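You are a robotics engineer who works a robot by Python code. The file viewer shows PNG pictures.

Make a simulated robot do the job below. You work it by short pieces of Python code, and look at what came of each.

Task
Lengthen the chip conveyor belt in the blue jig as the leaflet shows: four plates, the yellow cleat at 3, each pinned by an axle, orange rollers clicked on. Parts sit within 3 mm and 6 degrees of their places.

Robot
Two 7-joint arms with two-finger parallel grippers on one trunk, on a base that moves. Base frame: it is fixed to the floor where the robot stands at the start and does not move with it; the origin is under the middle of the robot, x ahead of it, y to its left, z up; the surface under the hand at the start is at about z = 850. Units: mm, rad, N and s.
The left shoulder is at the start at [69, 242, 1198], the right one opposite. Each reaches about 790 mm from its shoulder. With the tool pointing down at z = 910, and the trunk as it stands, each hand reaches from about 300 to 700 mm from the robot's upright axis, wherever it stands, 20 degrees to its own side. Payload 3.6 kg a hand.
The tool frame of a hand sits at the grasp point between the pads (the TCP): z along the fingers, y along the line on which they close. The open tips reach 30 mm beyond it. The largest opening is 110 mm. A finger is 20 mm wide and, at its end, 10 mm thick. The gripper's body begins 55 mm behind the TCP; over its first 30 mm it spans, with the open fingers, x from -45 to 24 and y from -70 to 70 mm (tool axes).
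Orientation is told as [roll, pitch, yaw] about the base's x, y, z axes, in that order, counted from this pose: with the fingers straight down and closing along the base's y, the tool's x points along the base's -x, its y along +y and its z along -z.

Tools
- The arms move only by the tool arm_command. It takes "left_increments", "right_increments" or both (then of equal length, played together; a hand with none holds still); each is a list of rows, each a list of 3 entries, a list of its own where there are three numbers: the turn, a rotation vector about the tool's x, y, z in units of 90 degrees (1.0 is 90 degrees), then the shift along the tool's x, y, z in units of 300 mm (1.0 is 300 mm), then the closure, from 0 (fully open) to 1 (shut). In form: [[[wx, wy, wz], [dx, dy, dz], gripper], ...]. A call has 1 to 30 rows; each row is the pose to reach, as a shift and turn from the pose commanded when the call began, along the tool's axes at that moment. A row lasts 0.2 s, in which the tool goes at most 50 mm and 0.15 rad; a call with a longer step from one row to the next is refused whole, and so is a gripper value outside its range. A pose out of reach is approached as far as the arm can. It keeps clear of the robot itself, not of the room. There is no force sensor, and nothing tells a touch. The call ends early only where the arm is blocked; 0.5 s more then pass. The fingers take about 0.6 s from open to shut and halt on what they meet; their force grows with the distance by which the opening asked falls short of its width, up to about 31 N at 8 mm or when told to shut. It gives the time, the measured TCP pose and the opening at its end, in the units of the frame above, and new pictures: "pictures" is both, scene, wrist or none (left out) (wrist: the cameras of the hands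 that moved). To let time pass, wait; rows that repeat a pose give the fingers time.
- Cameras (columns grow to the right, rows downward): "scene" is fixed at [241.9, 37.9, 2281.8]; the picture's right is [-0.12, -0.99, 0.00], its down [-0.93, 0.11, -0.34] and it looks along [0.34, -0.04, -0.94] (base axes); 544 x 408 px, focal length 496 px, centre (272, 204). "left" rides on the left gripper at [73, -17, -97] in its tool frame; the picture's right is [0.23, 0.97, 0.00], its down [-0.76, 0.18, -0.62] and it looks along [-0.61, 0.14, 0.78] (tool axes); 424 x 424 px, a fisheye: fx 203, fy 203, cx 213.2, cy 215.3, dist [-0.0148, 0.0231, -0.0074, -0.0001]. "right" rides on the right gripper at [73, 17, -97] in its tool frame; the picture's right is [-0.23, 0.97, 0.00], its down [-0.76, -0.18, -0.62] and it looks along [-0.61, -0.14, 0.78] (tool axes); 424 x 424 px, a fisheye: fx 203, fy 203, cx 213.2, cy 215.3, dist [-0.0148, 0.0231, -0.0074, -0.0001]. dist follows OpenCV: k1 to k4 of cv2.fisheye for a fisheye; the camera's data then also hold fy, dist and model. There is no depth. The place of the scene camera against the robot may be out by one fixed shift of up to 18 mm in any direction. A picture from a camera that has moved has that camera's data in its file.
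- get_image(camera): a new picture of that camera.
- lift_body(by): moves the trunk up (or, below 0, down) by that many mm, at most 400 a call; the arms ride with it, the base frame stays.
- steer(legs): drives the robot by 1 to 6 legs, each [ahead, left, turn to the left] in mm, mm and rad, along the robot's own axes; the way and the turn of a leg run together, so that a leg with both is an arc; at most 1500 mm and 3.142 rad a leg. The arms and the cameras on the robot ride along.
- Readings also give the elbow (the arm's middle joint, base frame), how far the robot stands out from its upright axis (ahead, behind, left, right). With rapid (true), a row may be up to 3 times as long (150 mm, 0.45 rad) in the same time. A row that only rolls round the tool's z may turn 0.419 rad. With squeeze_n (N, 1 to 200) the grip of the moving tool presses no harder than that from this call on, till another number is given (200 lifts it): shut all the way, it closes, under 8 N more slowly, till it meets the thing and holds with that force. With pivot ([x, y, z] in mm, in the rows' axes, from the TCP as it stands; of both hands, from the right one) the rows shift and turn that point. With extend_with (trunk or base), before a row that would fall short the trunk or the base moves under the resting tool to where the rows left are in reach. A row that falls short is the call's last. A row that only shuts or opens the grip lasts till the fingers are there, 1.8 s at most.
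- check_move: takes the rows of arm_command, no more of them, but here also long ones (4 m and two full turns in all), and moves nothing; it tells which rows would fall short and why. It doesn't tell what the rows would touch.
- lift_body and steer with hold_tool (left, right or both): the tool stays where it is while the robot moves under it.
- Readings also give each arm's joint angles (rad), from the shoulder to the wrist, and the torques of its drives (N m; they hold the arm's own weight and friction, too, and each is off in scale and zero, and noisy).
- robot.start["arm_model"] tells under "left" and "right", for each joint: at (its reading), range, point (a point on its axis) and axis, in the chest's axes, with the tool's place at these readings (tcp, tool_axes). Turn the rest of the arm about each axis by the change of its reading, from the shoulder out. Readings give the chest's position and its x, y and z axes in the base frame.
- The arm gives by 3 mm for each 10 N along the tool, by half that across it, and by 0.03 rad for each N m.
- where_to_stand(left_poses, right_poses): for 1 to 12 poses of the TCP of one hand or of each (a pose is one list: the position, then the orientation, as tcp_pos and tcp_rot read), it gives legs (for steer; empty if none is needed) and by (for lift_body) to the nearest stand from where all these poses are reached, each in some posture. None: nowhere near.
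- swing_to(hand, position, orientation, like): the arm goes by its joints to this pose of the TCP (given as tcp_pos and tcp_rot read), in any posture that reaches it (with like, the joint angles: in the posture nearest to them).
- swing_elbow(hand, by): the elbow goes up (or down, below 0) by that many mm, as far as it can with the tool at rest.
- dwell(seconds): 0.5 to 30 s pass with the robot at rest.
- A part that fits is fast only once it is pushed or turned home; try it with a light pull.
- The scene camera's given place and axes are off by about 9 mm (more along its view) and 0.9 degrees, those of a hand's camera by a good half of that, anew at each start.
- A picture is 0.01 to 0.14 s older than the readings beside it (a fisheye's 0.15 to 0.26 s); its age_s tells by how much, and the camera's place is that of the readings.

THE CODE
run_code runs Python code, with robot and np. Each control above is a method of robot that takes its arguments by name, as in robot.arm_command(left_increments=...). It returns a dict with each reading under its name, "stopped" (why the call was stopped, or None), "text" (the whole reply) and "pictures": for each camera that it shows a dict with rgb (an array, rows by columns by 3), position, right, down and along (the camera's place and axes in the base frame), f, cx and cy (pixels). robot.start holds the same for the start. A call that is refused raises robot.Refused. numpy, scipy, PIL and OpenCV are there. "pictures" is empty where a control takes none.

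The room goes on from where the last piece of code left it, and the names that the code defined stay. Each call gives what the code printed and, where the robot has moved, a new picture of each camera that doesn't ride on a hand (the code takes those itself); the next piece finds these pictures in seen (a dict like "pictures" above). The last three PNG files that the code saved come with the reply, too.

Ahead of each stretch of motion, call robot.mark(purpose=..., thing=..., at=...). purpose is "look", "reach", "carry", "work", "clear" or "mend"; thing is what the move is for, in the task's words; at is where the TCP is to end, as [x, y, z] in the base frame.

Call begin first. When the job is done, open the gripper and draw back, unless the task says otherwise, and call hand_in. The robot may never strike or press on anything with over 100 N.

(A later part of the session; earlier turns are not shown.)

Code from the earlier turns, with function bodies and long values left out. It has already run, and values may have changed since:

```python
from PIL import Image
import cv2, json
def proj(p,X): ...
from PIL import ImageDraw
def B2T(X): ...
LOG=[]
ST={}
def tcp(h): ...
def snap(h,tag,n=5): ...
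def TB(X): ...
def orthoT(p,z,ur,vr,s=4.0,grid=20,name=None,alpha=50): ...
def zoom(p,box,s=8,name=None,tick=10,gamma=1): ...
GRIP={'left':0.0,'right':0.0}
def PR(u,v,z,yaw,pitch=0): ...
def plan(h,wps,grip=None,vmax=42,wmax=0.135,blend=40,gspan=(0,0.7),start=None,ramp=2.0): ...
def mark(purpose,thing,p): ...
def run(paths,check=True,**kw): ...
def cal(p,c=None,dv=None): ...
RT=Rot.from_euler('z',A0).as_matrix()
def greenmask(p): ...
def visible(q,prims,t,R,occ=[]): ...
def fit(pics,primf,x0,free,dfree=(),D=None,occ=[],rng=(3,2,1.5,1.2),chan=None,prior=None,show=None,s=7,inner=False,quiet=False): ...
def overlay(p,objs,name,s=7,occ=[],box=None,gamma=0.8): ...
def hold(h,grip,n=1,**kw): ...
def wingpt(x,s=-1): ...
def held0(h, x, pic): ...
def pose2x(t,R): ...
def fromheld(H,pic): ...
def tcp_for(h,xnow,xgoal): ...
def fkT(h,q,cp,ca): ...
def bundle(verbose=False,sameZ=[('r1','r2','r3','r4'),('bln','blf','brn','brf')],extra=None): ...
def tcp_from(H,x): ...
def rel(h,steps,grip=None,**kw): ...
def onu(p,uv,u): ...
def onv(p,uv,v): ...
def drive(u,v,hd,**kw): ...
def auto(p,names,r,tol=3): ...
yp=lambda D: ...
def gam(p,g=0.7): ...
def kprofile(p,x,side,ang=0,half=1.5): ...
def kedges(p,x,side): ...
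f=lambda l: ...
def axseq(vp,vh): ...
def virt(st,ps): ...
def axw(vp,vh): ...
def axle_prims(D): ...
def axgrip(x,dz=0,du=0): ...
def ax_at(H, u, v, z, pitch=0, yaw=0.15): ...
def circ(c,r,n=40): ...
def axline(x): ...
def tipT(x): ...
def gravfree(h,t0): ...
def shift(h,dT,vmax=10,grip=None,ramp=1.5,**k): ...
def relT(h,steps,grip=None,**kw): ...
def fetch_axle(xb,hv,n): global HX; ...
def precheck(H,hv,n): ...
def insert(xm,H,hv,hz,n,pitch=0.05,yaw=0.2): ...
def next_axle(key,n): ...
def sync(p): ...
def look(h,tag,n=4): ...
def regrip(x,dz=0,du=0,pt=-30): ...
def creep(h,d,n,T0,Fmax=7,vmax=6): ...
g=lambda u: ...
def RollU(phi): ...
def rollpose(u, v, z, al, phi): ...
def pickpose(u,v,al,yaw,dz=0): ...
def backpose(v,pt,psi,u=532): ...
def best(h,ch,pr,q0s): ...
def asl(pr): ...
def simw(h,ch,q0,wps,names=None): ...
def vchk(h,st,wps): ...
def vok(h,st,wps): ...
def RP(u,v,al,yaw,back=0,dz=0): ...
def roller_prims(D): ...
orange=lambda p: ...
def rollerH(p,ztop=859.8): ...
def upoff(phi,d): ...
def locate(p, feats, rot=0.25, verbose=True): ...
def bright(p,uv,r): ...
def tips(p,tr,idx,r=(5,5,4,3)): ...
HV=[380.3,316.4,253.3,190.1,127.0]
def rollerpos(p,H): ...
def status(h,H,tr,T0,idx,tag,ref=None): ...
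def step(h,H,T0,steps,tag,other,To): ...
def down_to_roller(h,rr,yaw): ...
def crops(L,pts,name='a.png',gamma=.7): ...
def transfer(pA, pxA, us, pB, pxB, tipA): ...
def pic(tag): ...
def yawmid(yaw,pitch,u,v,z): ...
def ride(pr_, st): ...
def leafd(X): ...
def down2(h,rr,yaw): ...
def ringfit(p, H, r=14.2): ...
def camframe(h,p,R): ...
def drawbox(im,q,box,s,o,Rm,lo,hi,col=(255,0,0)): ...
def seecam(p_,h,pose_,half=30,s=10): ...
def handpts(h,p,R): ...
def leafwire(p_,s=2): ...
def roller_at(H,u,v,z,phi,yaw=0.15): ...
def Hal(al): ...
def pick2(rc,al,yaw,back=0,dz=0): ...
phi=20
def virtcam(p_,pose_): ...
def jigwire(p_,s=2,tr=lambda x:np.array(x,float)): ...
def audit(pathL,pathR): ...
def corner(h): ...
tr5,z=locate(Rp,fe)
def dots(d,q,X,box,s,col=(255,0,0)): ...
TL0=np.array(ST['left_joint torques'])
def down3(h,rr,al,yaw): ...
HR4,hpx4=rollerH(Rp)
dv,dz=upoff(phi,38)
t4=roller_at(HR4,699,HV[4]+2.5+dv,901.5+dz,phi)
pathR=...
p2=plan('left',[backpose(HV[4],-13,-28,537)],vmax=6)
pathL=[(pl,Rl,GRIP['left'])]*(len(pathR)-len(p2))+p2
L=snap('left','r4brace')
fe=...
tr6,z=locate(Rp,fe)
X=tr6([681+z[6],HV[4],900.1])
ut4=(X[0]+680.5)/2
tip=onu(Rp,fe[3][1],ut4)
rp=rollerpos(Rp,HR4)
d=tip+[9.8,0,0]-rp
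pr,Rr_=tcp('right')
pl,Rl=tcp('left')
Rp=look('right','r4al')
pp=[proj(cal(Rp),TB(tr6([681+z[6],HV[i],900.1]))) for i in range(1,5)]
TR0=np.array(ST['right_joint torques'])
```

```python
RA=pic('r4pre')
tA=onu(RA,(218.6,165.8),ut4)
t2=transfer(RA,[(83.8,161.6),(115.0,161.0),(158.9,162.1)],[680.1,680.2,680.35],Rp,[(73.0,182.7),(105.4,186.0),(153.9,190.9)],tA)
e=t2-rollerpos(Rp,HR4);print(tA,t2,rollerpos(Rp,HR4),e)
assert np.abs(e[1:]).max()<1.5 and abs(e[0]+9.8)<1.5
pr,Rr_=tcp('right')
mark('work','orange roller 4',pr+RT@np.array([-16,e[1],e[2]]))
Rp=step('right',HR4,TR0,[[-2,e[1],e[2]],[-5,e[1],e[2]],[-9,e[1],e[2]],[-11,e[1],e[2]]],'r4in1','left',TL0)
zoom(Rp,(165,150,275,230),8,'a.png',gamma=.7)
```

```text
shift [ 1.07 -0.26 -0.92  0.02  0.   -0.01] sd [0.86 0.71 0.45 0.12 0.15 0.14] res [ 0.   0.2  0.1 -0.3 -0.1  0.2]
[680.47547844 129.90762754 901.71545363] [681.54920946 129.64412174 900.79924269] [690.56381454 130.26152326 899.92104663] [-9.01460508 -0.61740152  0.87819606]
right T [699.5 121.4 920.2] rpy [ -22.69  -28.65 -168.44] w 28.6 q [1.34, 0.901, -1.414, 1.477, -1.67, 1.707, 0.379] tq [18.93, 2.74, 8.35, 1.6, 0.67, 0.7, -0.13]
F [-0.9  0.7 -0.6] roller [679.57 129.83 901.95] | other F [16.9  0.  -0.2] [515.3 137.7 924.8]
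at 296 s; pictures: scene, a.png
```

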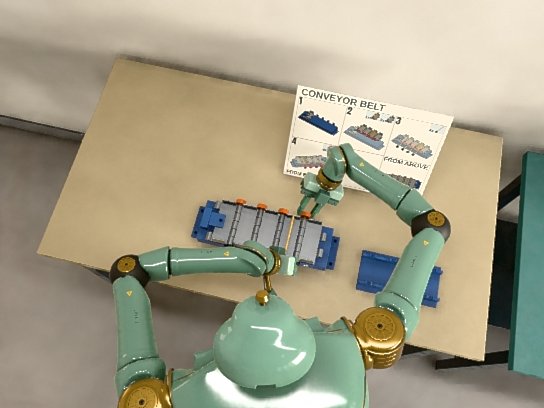

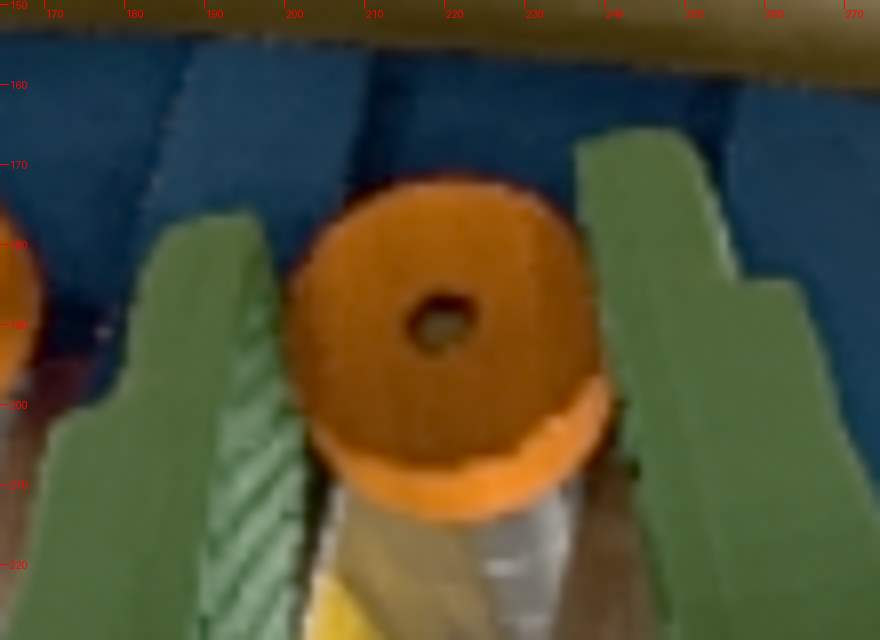

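```python
Rp=step('right',HR4,TR0,[[-3,0,0],[-7,0,0],[-10.5,0,0],[-13.3,0,0]],'r4in2','left',TL0)
zoom(Rp,(165,150,275,230),8,'a.png',gamma=.7)
```

```text
right T [693.3 121.4 921. ] rpy [ -22.69  -27.96 -168.84] w 28.6 q [1.33, 0.922, -1.403, 1.529, -1.676, 1.679, 0.422] tq [11.29, -1.74, 4.44, 9.06, 2.94, 3.43, -0.03]
F [-23.9  -3.1  -1.7] roller [673.82 129.05 902.78] | other F [21.1  0.1  0.6] [515.3 137.5 924.3]
at 298 s; pictures: scene, a.png
```

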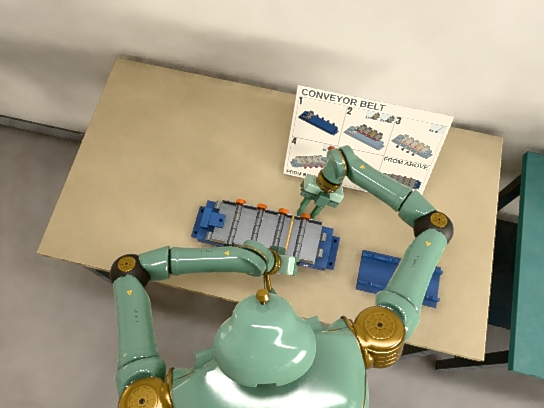

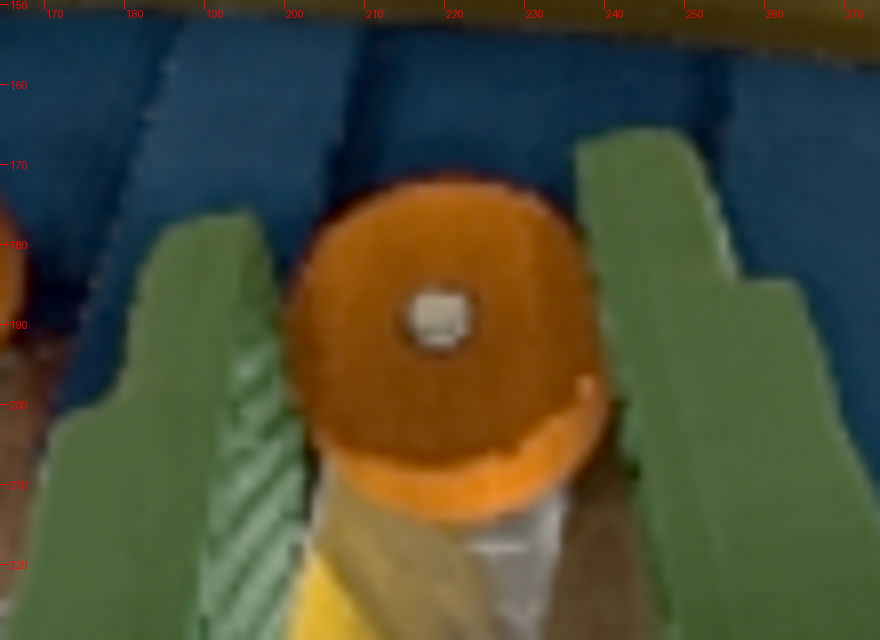

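```python
pr,Rr_=tcp('right')
mark('work','orange roller 4',pr+RT@np.array([1,0,0]))
Rp=step('right',HR4,TR0,[[4,0,0],[8,0,0],[11,0,0]],'r4pull','left',TL0)
zoom(Rp,(165,150,275,230),8,'a.png',gamma=.7)
```

```text
right T [694.1 122.3 918.8] rpy [ -22.63  -28.59 -168.33] w 28.6 q [1.333, 0.906, -1.412, 1.497, -1.67, 1.698, 0.394] tq [21.69, 3.57, 9.12, -1.18, -0.07, -0.28, -0.1]
F [ 5.4  1.8 -1. ] roller [673.6  129.66 901.13] | other F [15.4  1.1  1.1] [516.9 138.3 925.9]
at 299 s; pictures: scene, a.png
```

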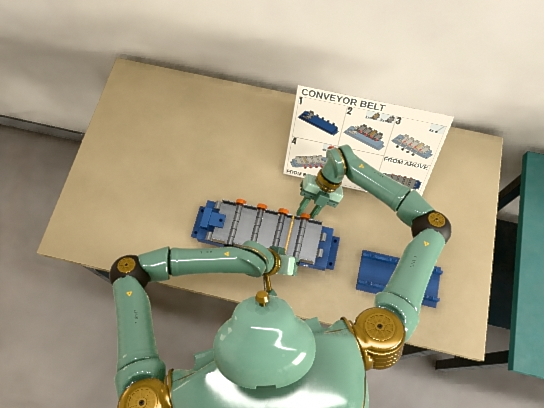

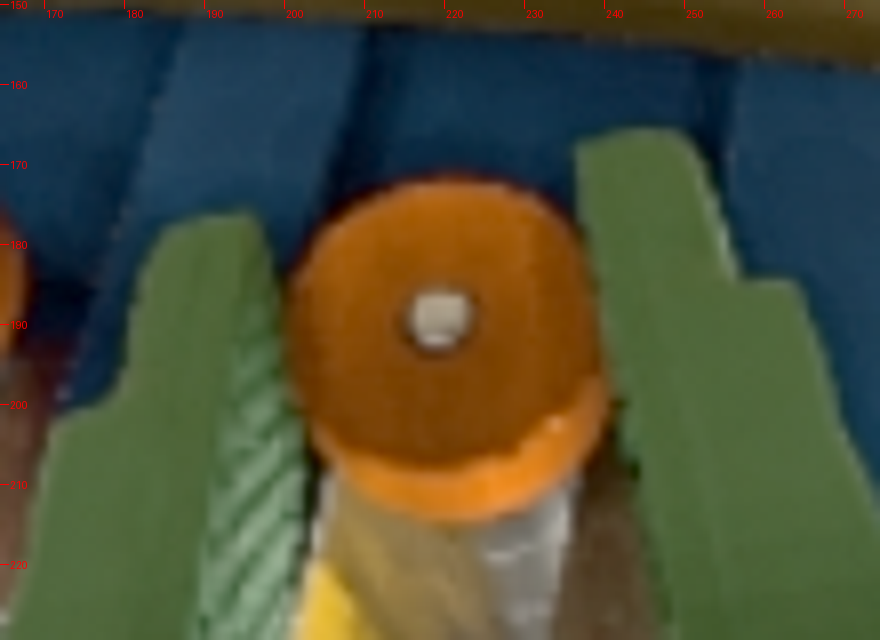

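```python
def leafortho(p_,vr,sr,s=5,off=0):
    q=cal(p_);a=np.radians(58.5);vv,ss=np.meshgrid(np.arange(vr[1],vr[0],-1/s),np.arange(sr[1],sr[0],-1/s))
    X=np.stack([817+off+ss*np.cos(a),vv,847.5+ss*np.sin(a)],-1).reshape(-1,3);uv=proj(q,TB(X)).reshape(*vv.shape,2).astype(np.float32)
    return Image.fromarray(cv2.remap(p_['rgb'],uv[...,0],uv[...,1],cv2.INTER_CUBIC))
cands=[pic('overR3'),pic('r4grip'),pic('st3') if pic('st3')['hand']=='right' else [p_ for p_ in LOG if p_['tag']=='st3' and p_['hand']=='right'][-1]]
W=Image.new('RGB',(1500,1300))
for i,p_ in enumerate(cands[:2]):
    W.paste(leafortho(p_,(-200,100),(0,130),5),(0,650*i))
W.save('a.png')
```

```text
at 299 s; pictures: a.png
```

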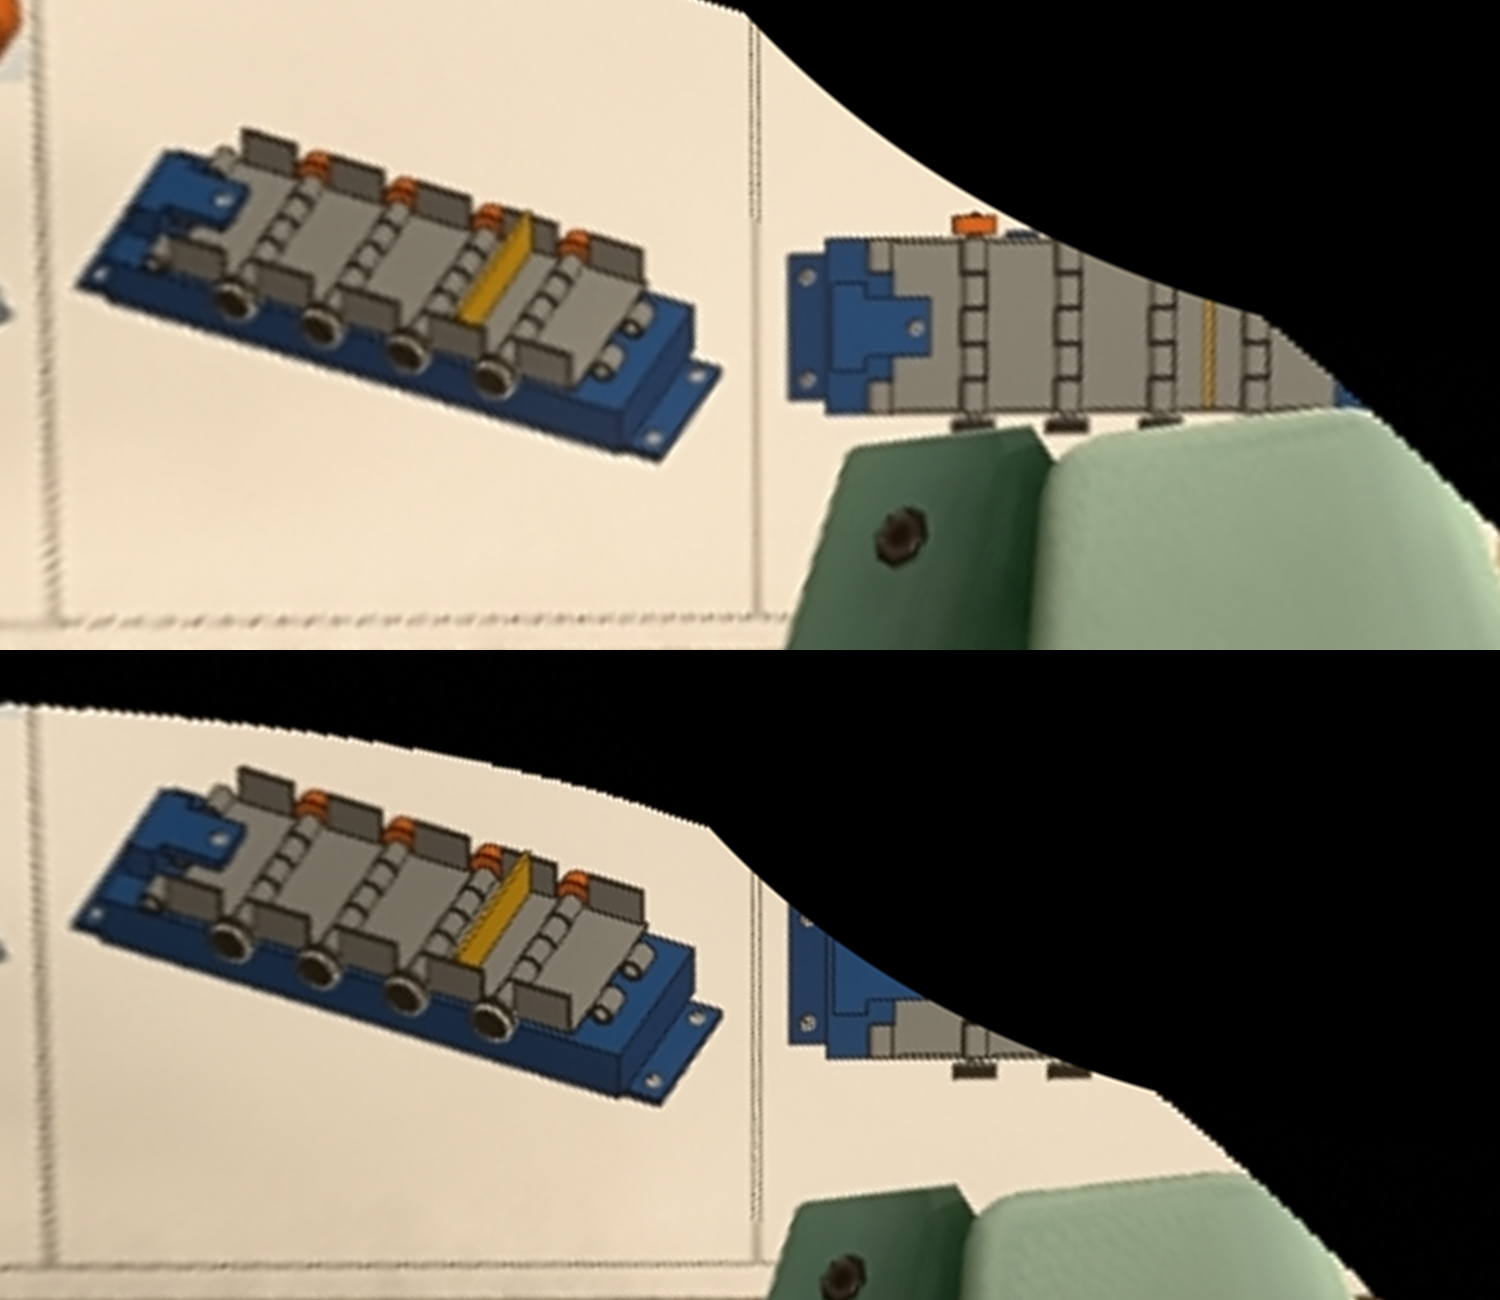

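```python
s=24
A_=leafortho(pic('overR3'),(-125,-70),(38,92),s);B_=leafortho(pic('r4grip'),(-125,-70),(38,92),s)
A_.save('a.png');B_.save('b.png')
```

```text
at 299 s; pictures: a.png, b.png
```

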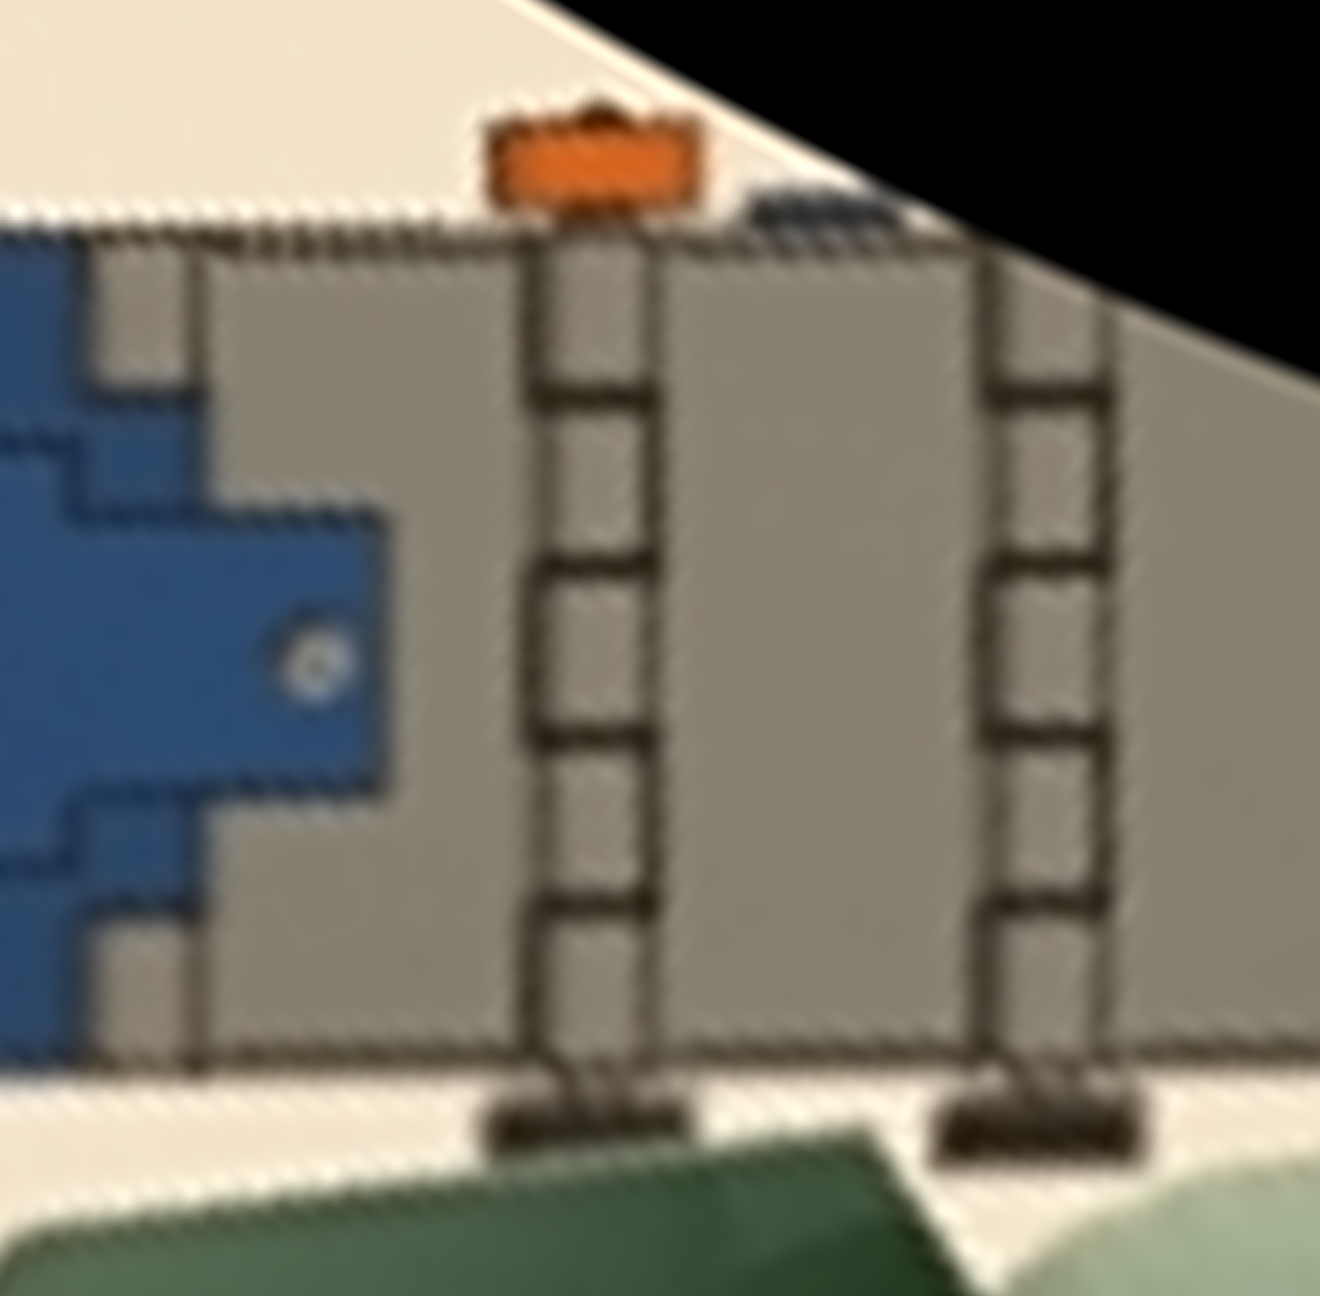

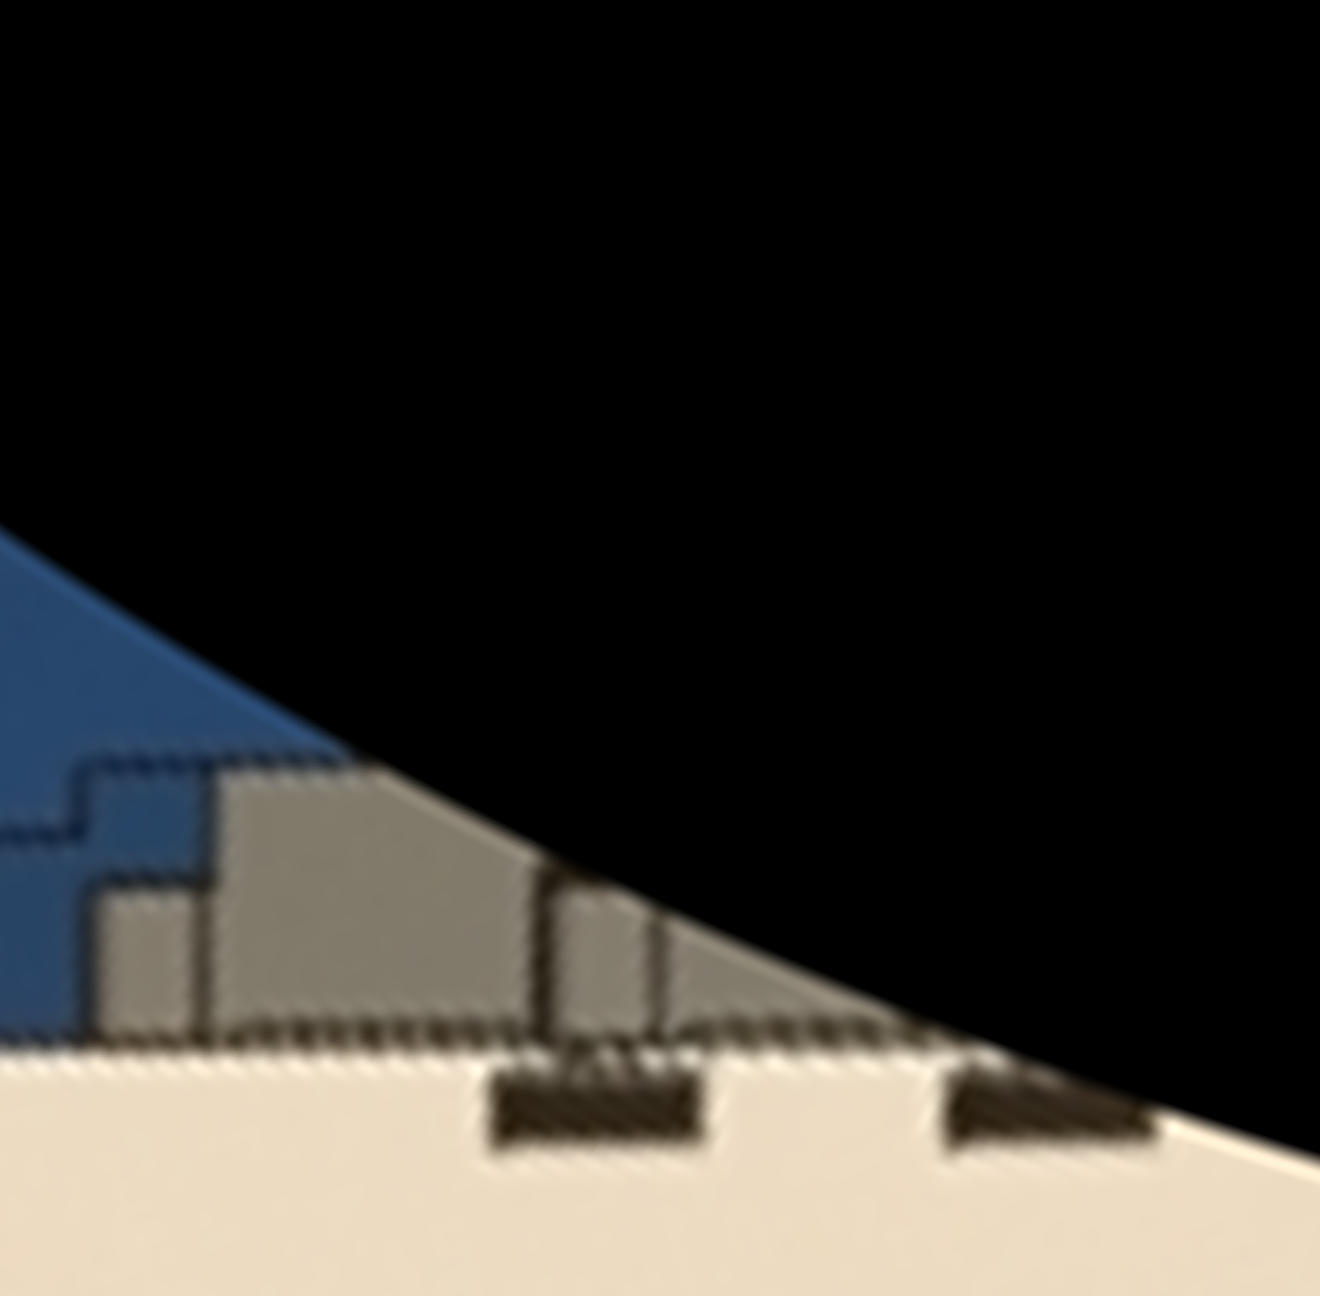

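```python
Rs3=[p_ for p_ in LOG if p_['tag']=='st3' and p_['hand']=='right'][-1]
La=pic('after2')
orthoT(cal(Rs3),900.3,(515,695),(215,400),7,10,'a.png')
orthoT(cal(La),900.3,(515,695),(215,400),7,10,'b.png')
print(B2T(cal(Rs3)['position']),B2T(cal(La)['position']))
```

```text
[ 664.30272862  259.70990256 1122.14690893] [ 487.40123319  357.35822233 1109.03105909]
at 299 s; pictures: a.png, b.png
```

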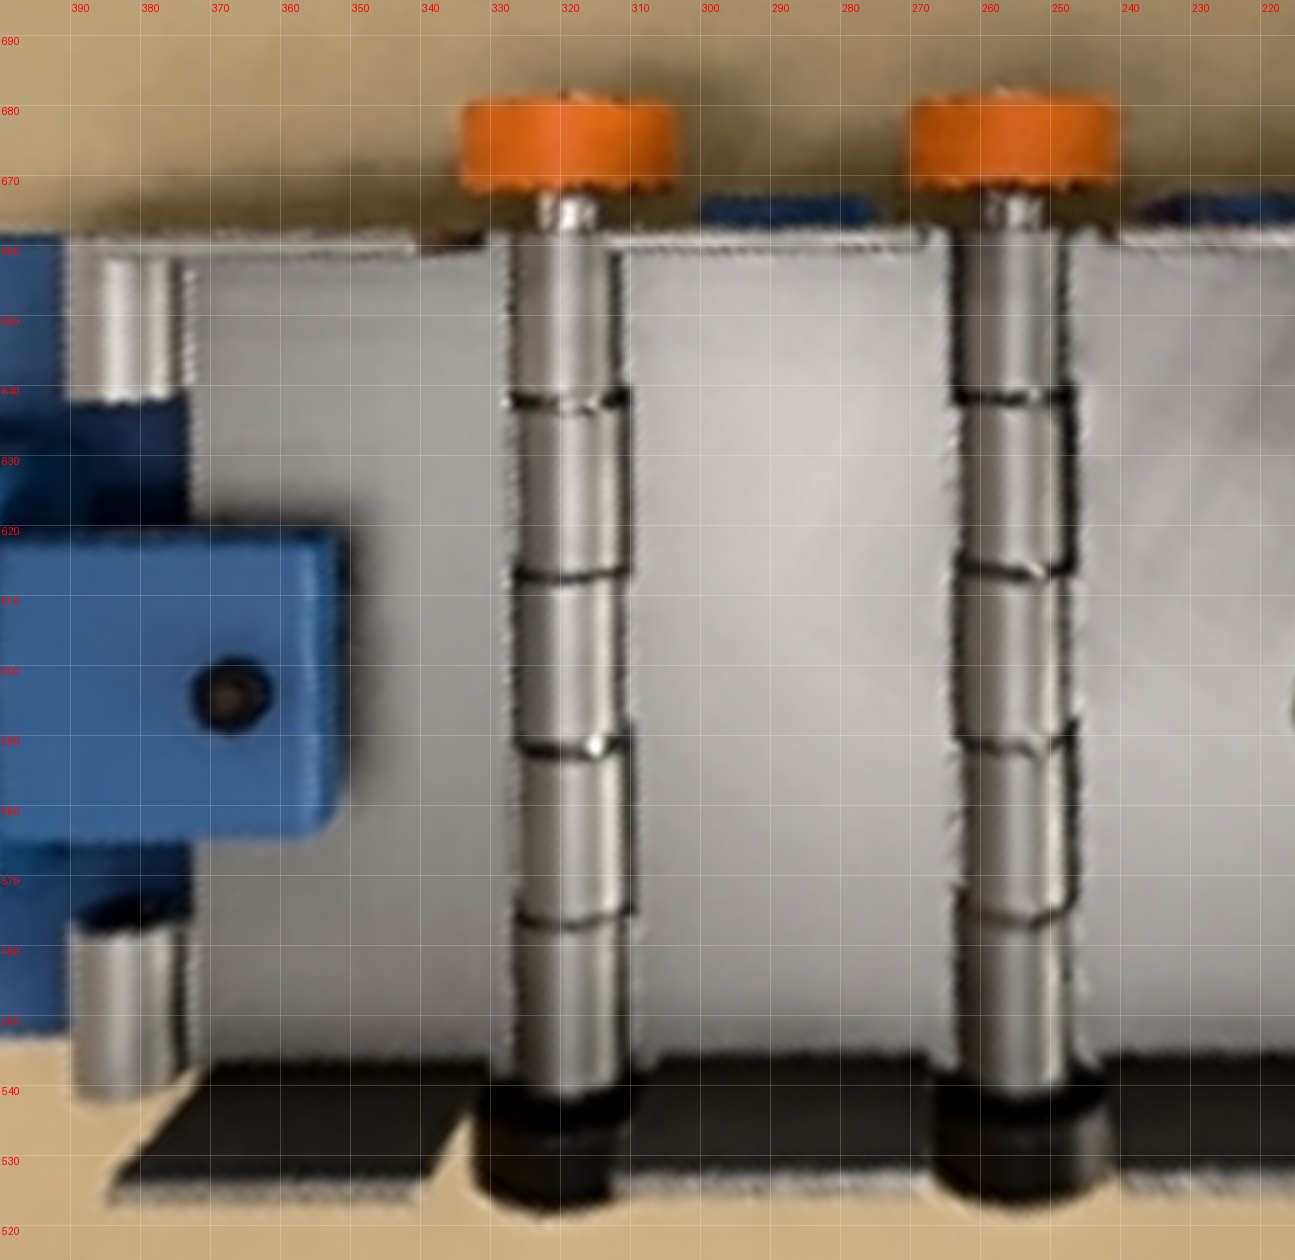

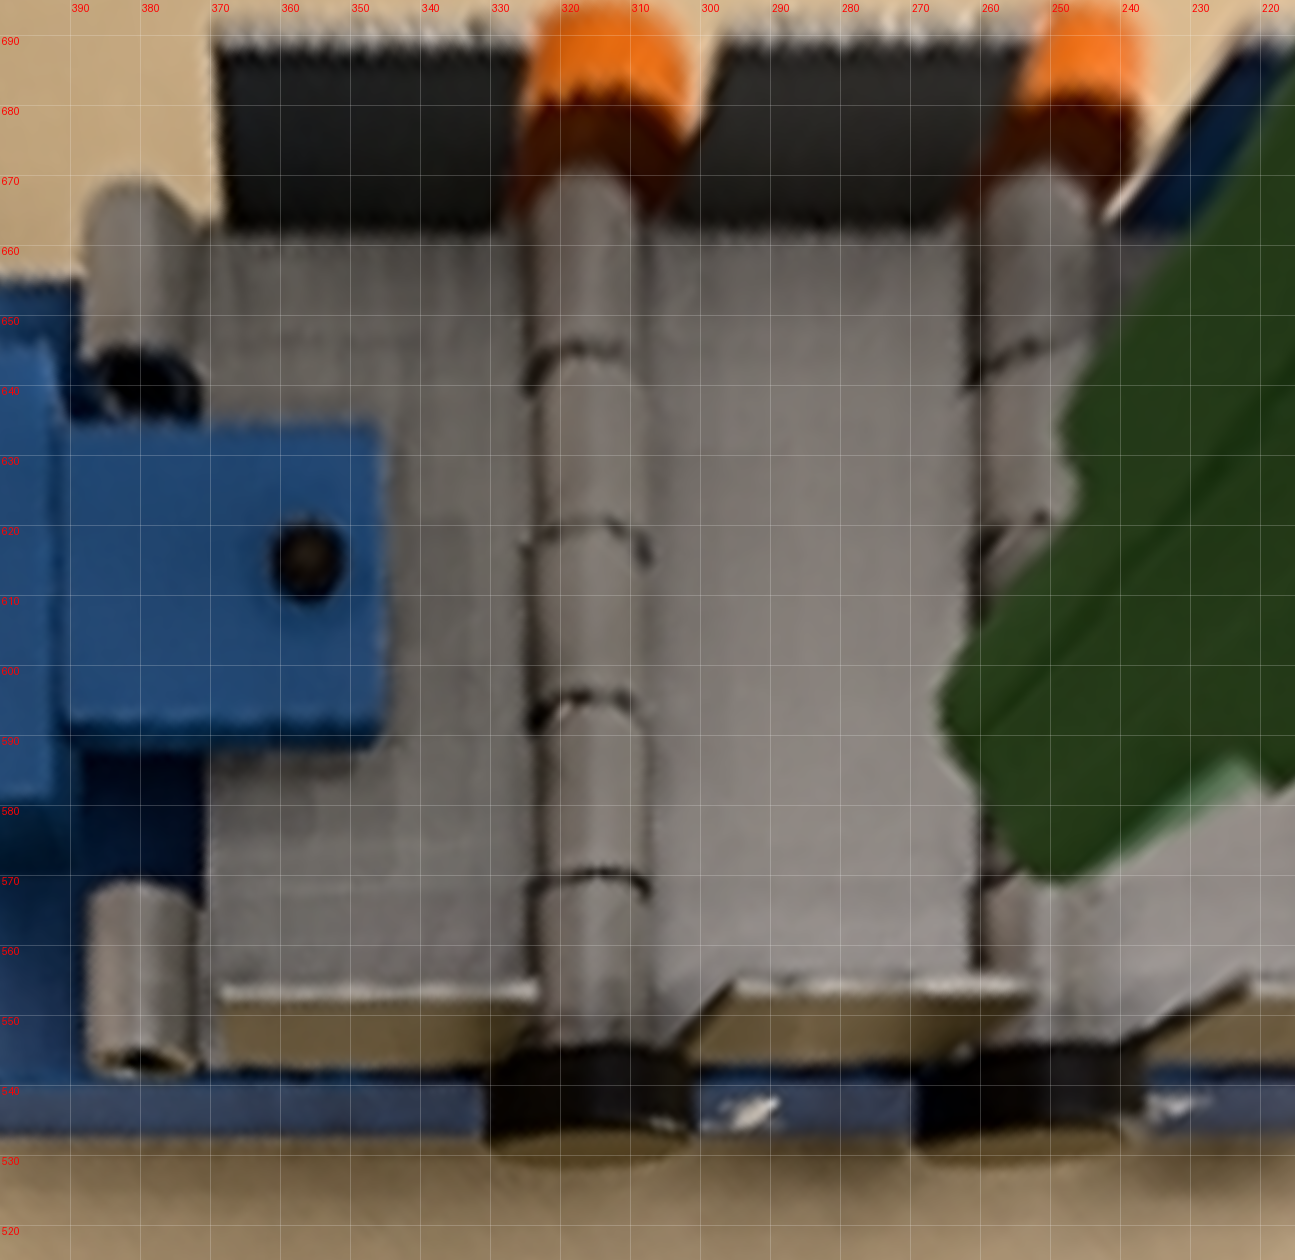

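```python
def uortho(p_,u,vr,zr,s=6,grid=10):
    q=cal(p_);vv,zz=np.meshgrid(np.arange(vr[1],vr[0],-1/s)-.5/s,np.arange(zr[1],zr[0],-1/s)-.5/s)
    uv=proj(q,TB(np.stack([np.full_like(vv,u),vv,zz],-1).reshape(-1,3))).reshape(*vv.shape,2).astype(np.float32)
    a=cv2.remap(p_['rgb'],uv[...,0],uv[...,1],cv2.INTER_CUBIC);im=Image.fromarray((255*(a/255.)**.6).astype(np.uint8));d=ImageDraw.Draw(im,'RGBA')
    if grid:
      for v in range(int(np.ceil(vr[0]/grid))*grid,int(vr[1])+1,grid): x=(vr[1]-v)*s;d.line([(x,0),(x,12)],fill=(255,0,0,255));d.text((x+2,12),str(v),fill=(255,0,0,255))
      for z_ in range(int(np.ceil(zr[0]/grid))*grid,int(zr[1])+1,grid): y=(zr[1]-z_)*s;d.line([(0,y),(12,y)],fill=(255,0,0,255));d.text((14,y-5),str(z_),fill=(255,0,0,255))
    return im,a
W=Image.new('RGB',(1800,1500))
for i,t in enumerate(['r4pre','r3pre','r2pre']):
    W.paste(uortho(pic(t),667,(40,400),(845,945),5)[0],(0,500*i));print(t,B2T(cal(pic(t))['position']))
W.save('a.png')
```

```text
r4pre [834.25009622  82.00647718 997.58210737]
r3pre [834.04153867 143.37457856 996.52124179]
r2pre [841.59079993 312.45799063 961.86943664]
at 299 s; pictures: a.png
```

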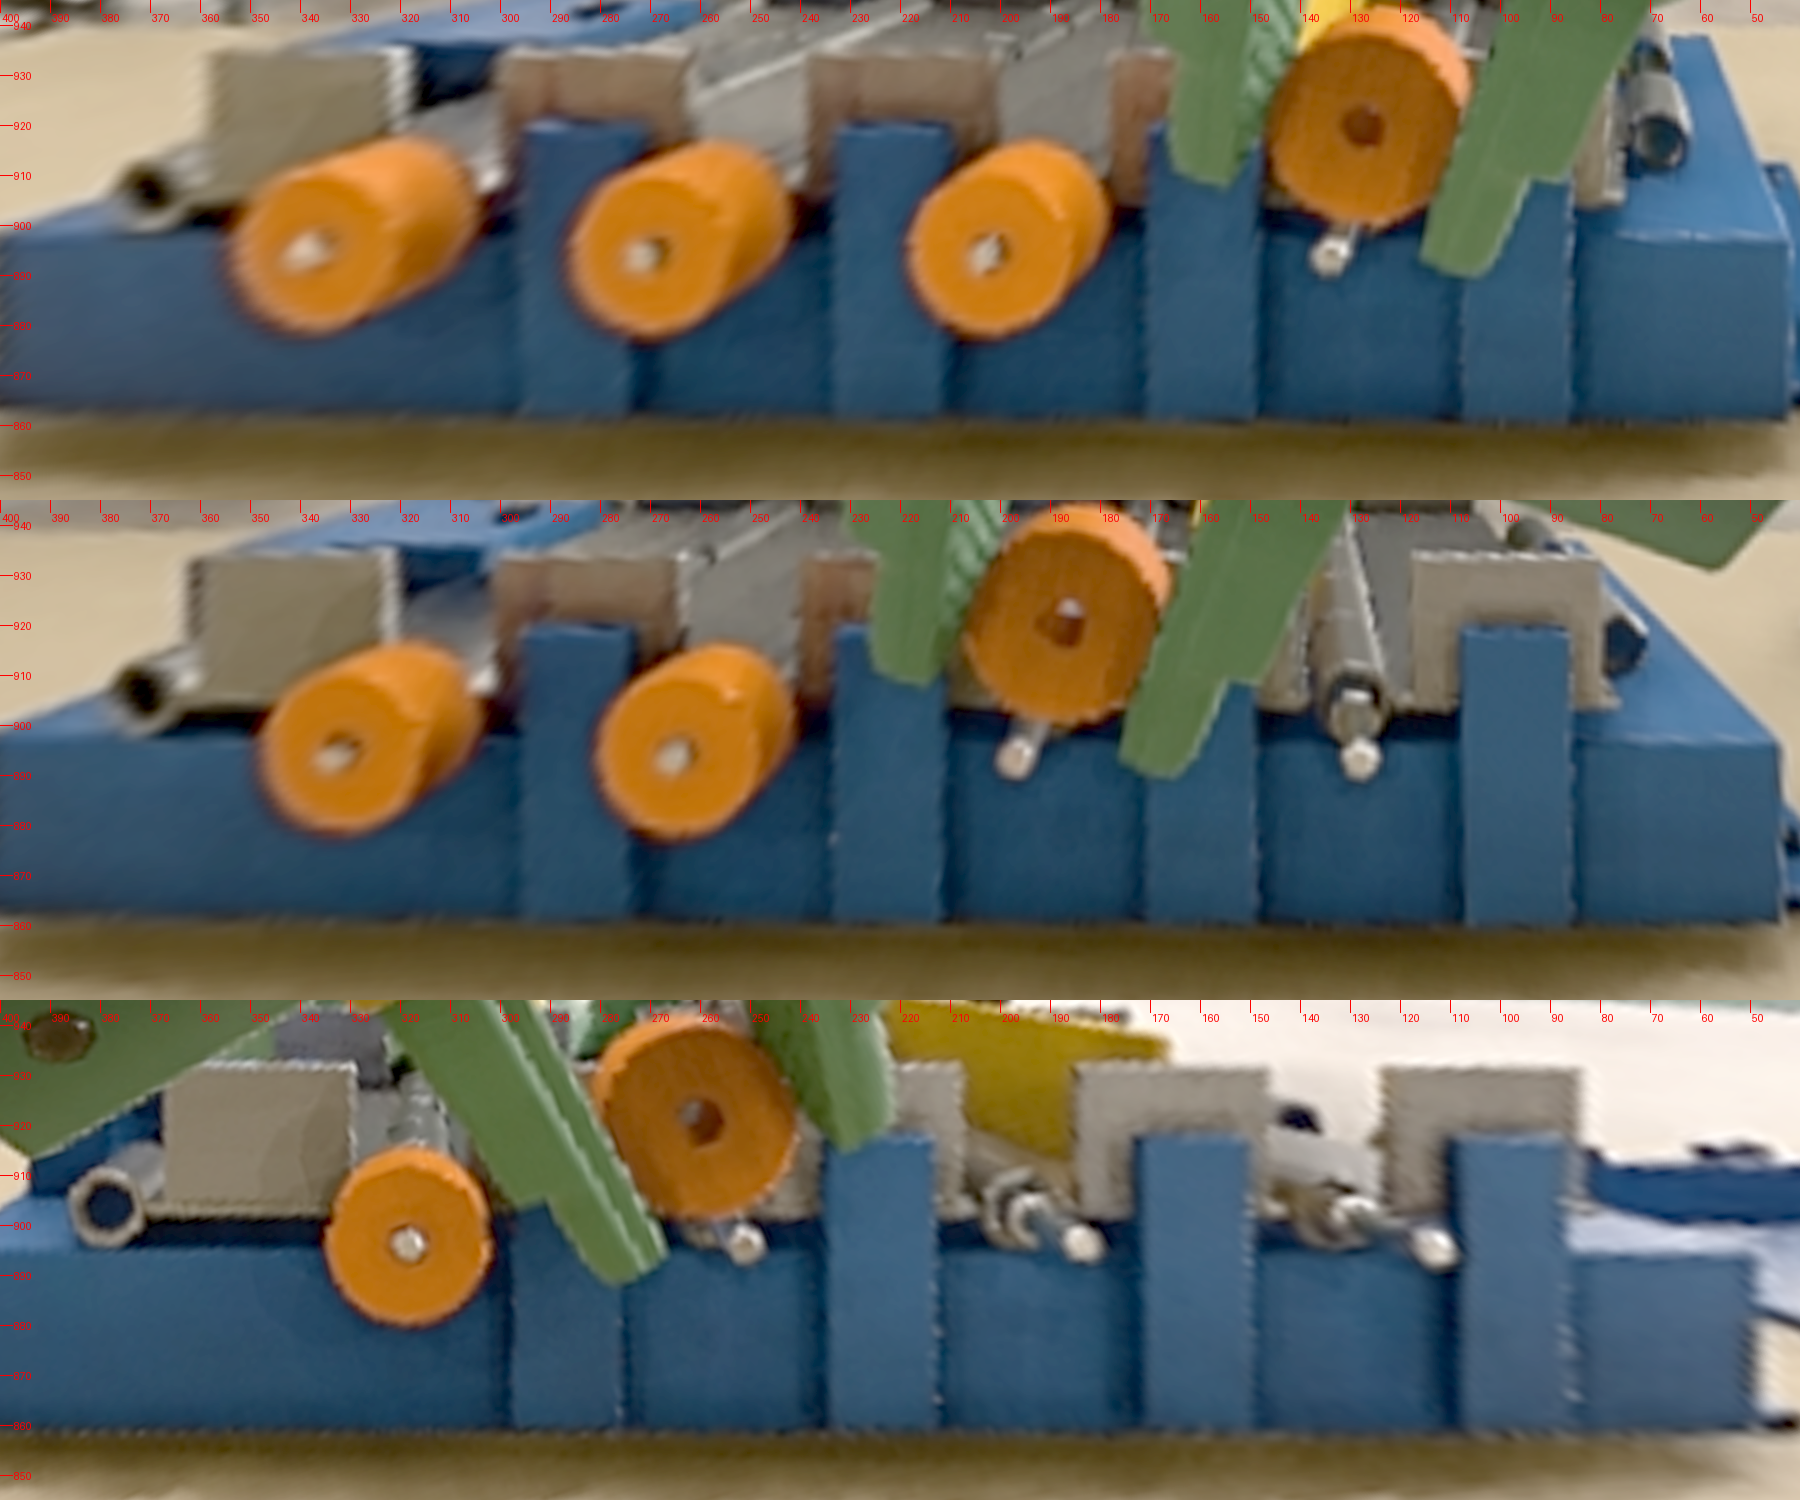

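```python
Lb=pic('r4brace')
for cand in [(470,270,1000,0,-5),(480,250,1010,0,-10),(470,260,1010,-10,-15),(490,260,1020,0,0)]:
    t=PR(*cand);qq=virtcam(Lb,t)
    print(cand,[np.round(proj(qq,TB([532,HV[j],900.3]))).tolist() for j in range(1,5)],'px per 3mm',[round(float(np.linalg.norm(proj(qq,TB([532,HV[j],900.3]))-proj(qq,TB([529,HV[j],900.3])))),1) for j in range(1,5)])
Image.fromarray(LOG[0]['rgb']).save('a.png');print(LOG[0]['grip'])
```

```text
(470, 270, 1000, 0, -5) [[240.0, 202.0], [188.0, 191.0], [136.0, 182.0], [90.0, 174.0]] px per 3mm [2.0, 2.1, 2.1, 2.0]
(480, 250, 1010, 0, -10) [[259.0, 186.0], [209.0, 174.0], [156.0, 164.0], [107.0, 157.0]] px per 3mm [2.0, 2.1, 2.1, 2.1]
(470, 260, 1010, -10, -15) [[262.0, 177.0], [210.0, 172.0], [158.0, 169.0], [113.0, 168.0]] px per 3mm [1.9, 1.9, 1.9, 1.8]
(490, 260, 1020, 0, 0) [[249.0, 189.0], [199.0, 179.0], [148.0, 169.0], [102.0, 162.0]] px per 3mm [2.1, 2.2, 2.2, 2.1]
109.8
at 299 s; pictures: a.png
```

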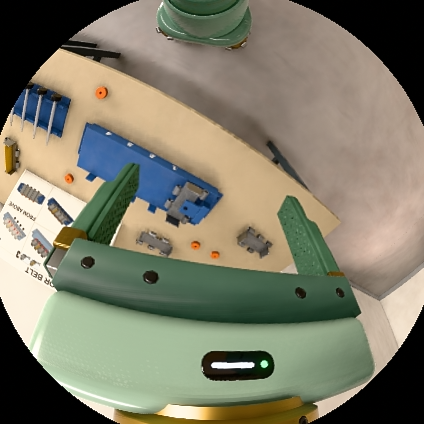

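```python
pl,Rl=tcp('left');pr,Rr_=tcp('right')
fin=PR(472,250,1010,0,-15)
pathL=plan('left',[(pl+RT@np.array([-30,0,6]),Rl),fin],grip=110,vmax=36,blend=14,gspan=(0.45,1.0))
pathR=plan('right',[(pr+RT@np.array([-2,0,0]),Rr_)],vmax=4)
mark('clear','axle 4',fin[0])
audit(pathL,pathR)
run({'left':pathL,'right':pathR})
L=look('left','heads0',8);Rp=snap('right','r4neutral',6);sync(Rp)
print('F',gravfree('right',TR0),'roller',rollerpos(Rp,HR4))
zoom(L,(80,110,300,230),6,'a.png',gamma=.7)
```

```text
0 [509. 138. 928.] [693. 123. 919.] leafR 38 hands 146 lowL 884 lowR 879
1 [488. 144. 935.] [692. 123. 919.] leafR 39 hands 165 lowL 892 lowR 879
2 [483. 170. 954.] [692. 123. 919.] leafR 39 hands 171 lowL 913 lowR 879
3 [479. 197. 973.] [692. 123. 919.] leafR 39 hands 177 lowL 934 lowR 879
4 [476. 223. 991.] [692. 123. 919.] leafR 39 hands 184 lowL 956 lowR 879
5 [ 473.  243. 1005.] [692. 123. 919.] leafR 39 hands 189 lowL 973 lowR 879
6 [ 472.  250. 1010.] [692. 123. 919.] leafR 39 hands 192 lowL 978 lowR 879
every row is in reach
t 301.5 rows 7 chest [244.6, 38.4, 1197.7]
left T [ 476.6  249.7 1009.1] rpy [  0.11 -15.58   0.53] w 109.7 q [1.902, 0.209, -1.74, 2.196, 1.845, -1.588, 1.983] tq [11.97, 0.81, 6.08, -0.85, -0.11, -0.13, 0.01]
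right T [694.7 121.6 920.5] rpy [ -22.63  -28.71 -168.33] w 28.3 q [1.337, 0.909, -1.408, 1.506, -1.672, 1.698, 0.403] tq [19.01, 3.11, 8.27, 1.71, 0.6, 0.44, -0.05]
F [-1.3  0.9 -1.5] roller [674.98980518 129.35515568 902.42433721]
at 302 s; pictures: scene, a.png
```

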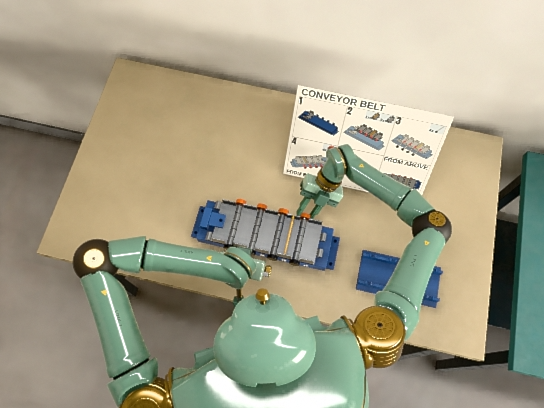

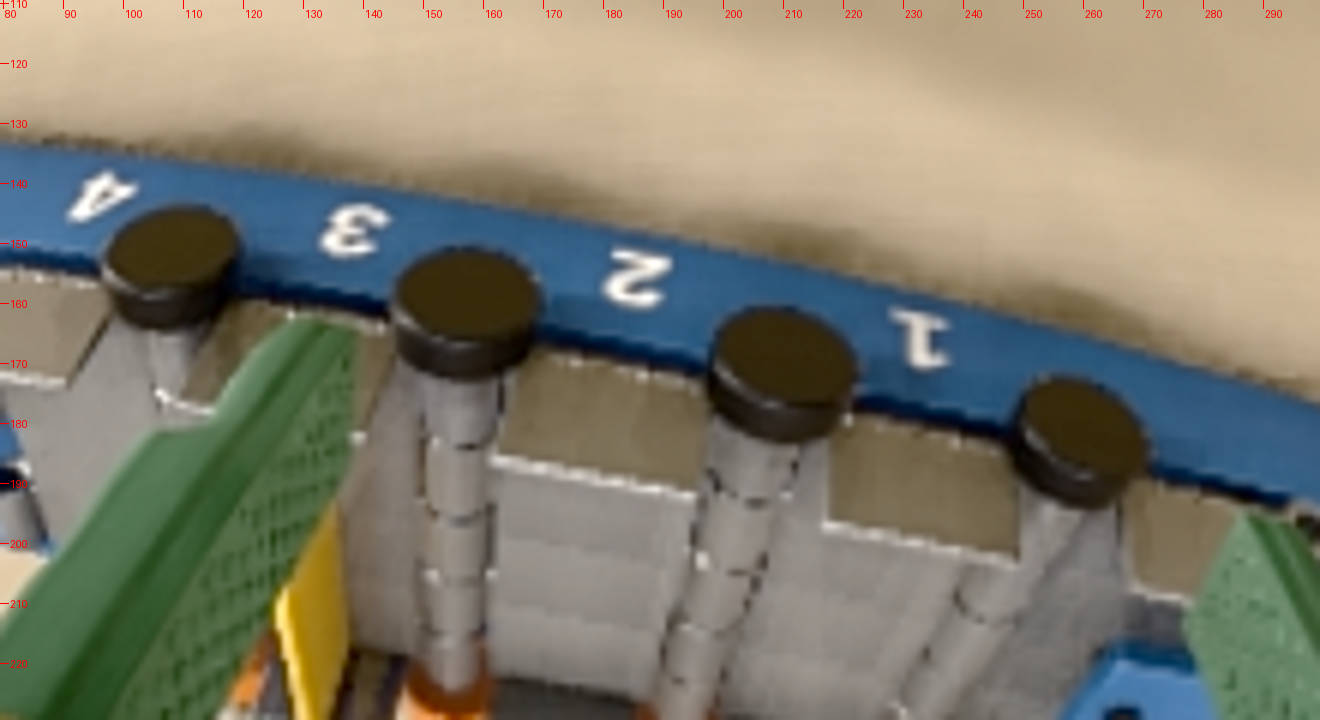

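```python
L0h=L
def headshift(p_,ref=None):
    ref=ref or L0h;q=cal(ref);out=[]
    f=lambda x:cv2.GaussianBlur(cv2.resize(x['rgb'].astype(np.float32),None,fx=4,fy=4,interpolation=cv2.INTER_CUBIC),(0,0),2)
    A_,B_=f(ref),f(p_)
    def match(c,w,h_,R_=20):
        x,y=int((c[0]+.5)*4),int((c[1]+.5)*4);T_=A_[y-h_*4:y+h_*4,x-w*4:x+w*4];I_=B_[y-h_*4-R_:y+h_*4+R_,x-w*4-R_:x+w*4+R_]
        m=cv2.matchTemplate(I_,T_,cv2.TM_CCOEFF_NORMED);j,i=np.unravel_index(m.argmax(),m.shape)
        sub=lambda a,b,c_:0.5*(a-c_)/(a-2*b+c_)
        i=min(max(i,1),m.shape[1]-2);j=min(max(j,1),m.shape[0]-2)
        return np.array([i+sub(*m[j,i-1:i+2])-R_,j+sub(*m[j-1:j+2,i])-R_])/4
    nums=[(232.5,165.5),(185.5,155.5),(138.5,147.5),(96.5,142)];hd=[(260,176.5),(210.5,165),(157.5,155),(110,148)]
    for j in range(4):
        g=match(nums[j],7,6);m=match(hd[j],9,7)-g
        J=proj(q,TB([531,HV[j+1],900.3]))-proj(q,TB([532,HV[j+1],900.3]));out.append(float(m@J/(J@J)))
    return np.round(out,1)
pr,Rr_=tcp('right')
mark('work','axle 4',pr+RT@np.array([-3.3,0,0]))
relT('right',[[-1.7,0,0],[-3.4,0,0]])
Rp=look('right','r4mid');L=snap('left','heads1',8)
print('F',gravfree('right',TR0),'roller',rollerpos(Rp,HR4),'heads moved',headshift(L))
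zoom(L,(80,110,300,230),6,'a.png',gamma=.7)
```

```text
right T [691.3 120.5 918.9] rpy [ -22.63  -28.71 -168.33] w 28.3 q [1.33, 0.916, -1.407, 1.522, -1.67, 1.691, 0.412] tq [17.81, 2.95, 7.33, 1.95, 0.47, 0.45, -0.05]
F [-1.8 -0.1 -3.4] roller [671.91902667 128.87297153 900.89827986] heads moved [ 0.1  0.  -0.   2.3]
at 303 s; pictures: scene, a.png
```

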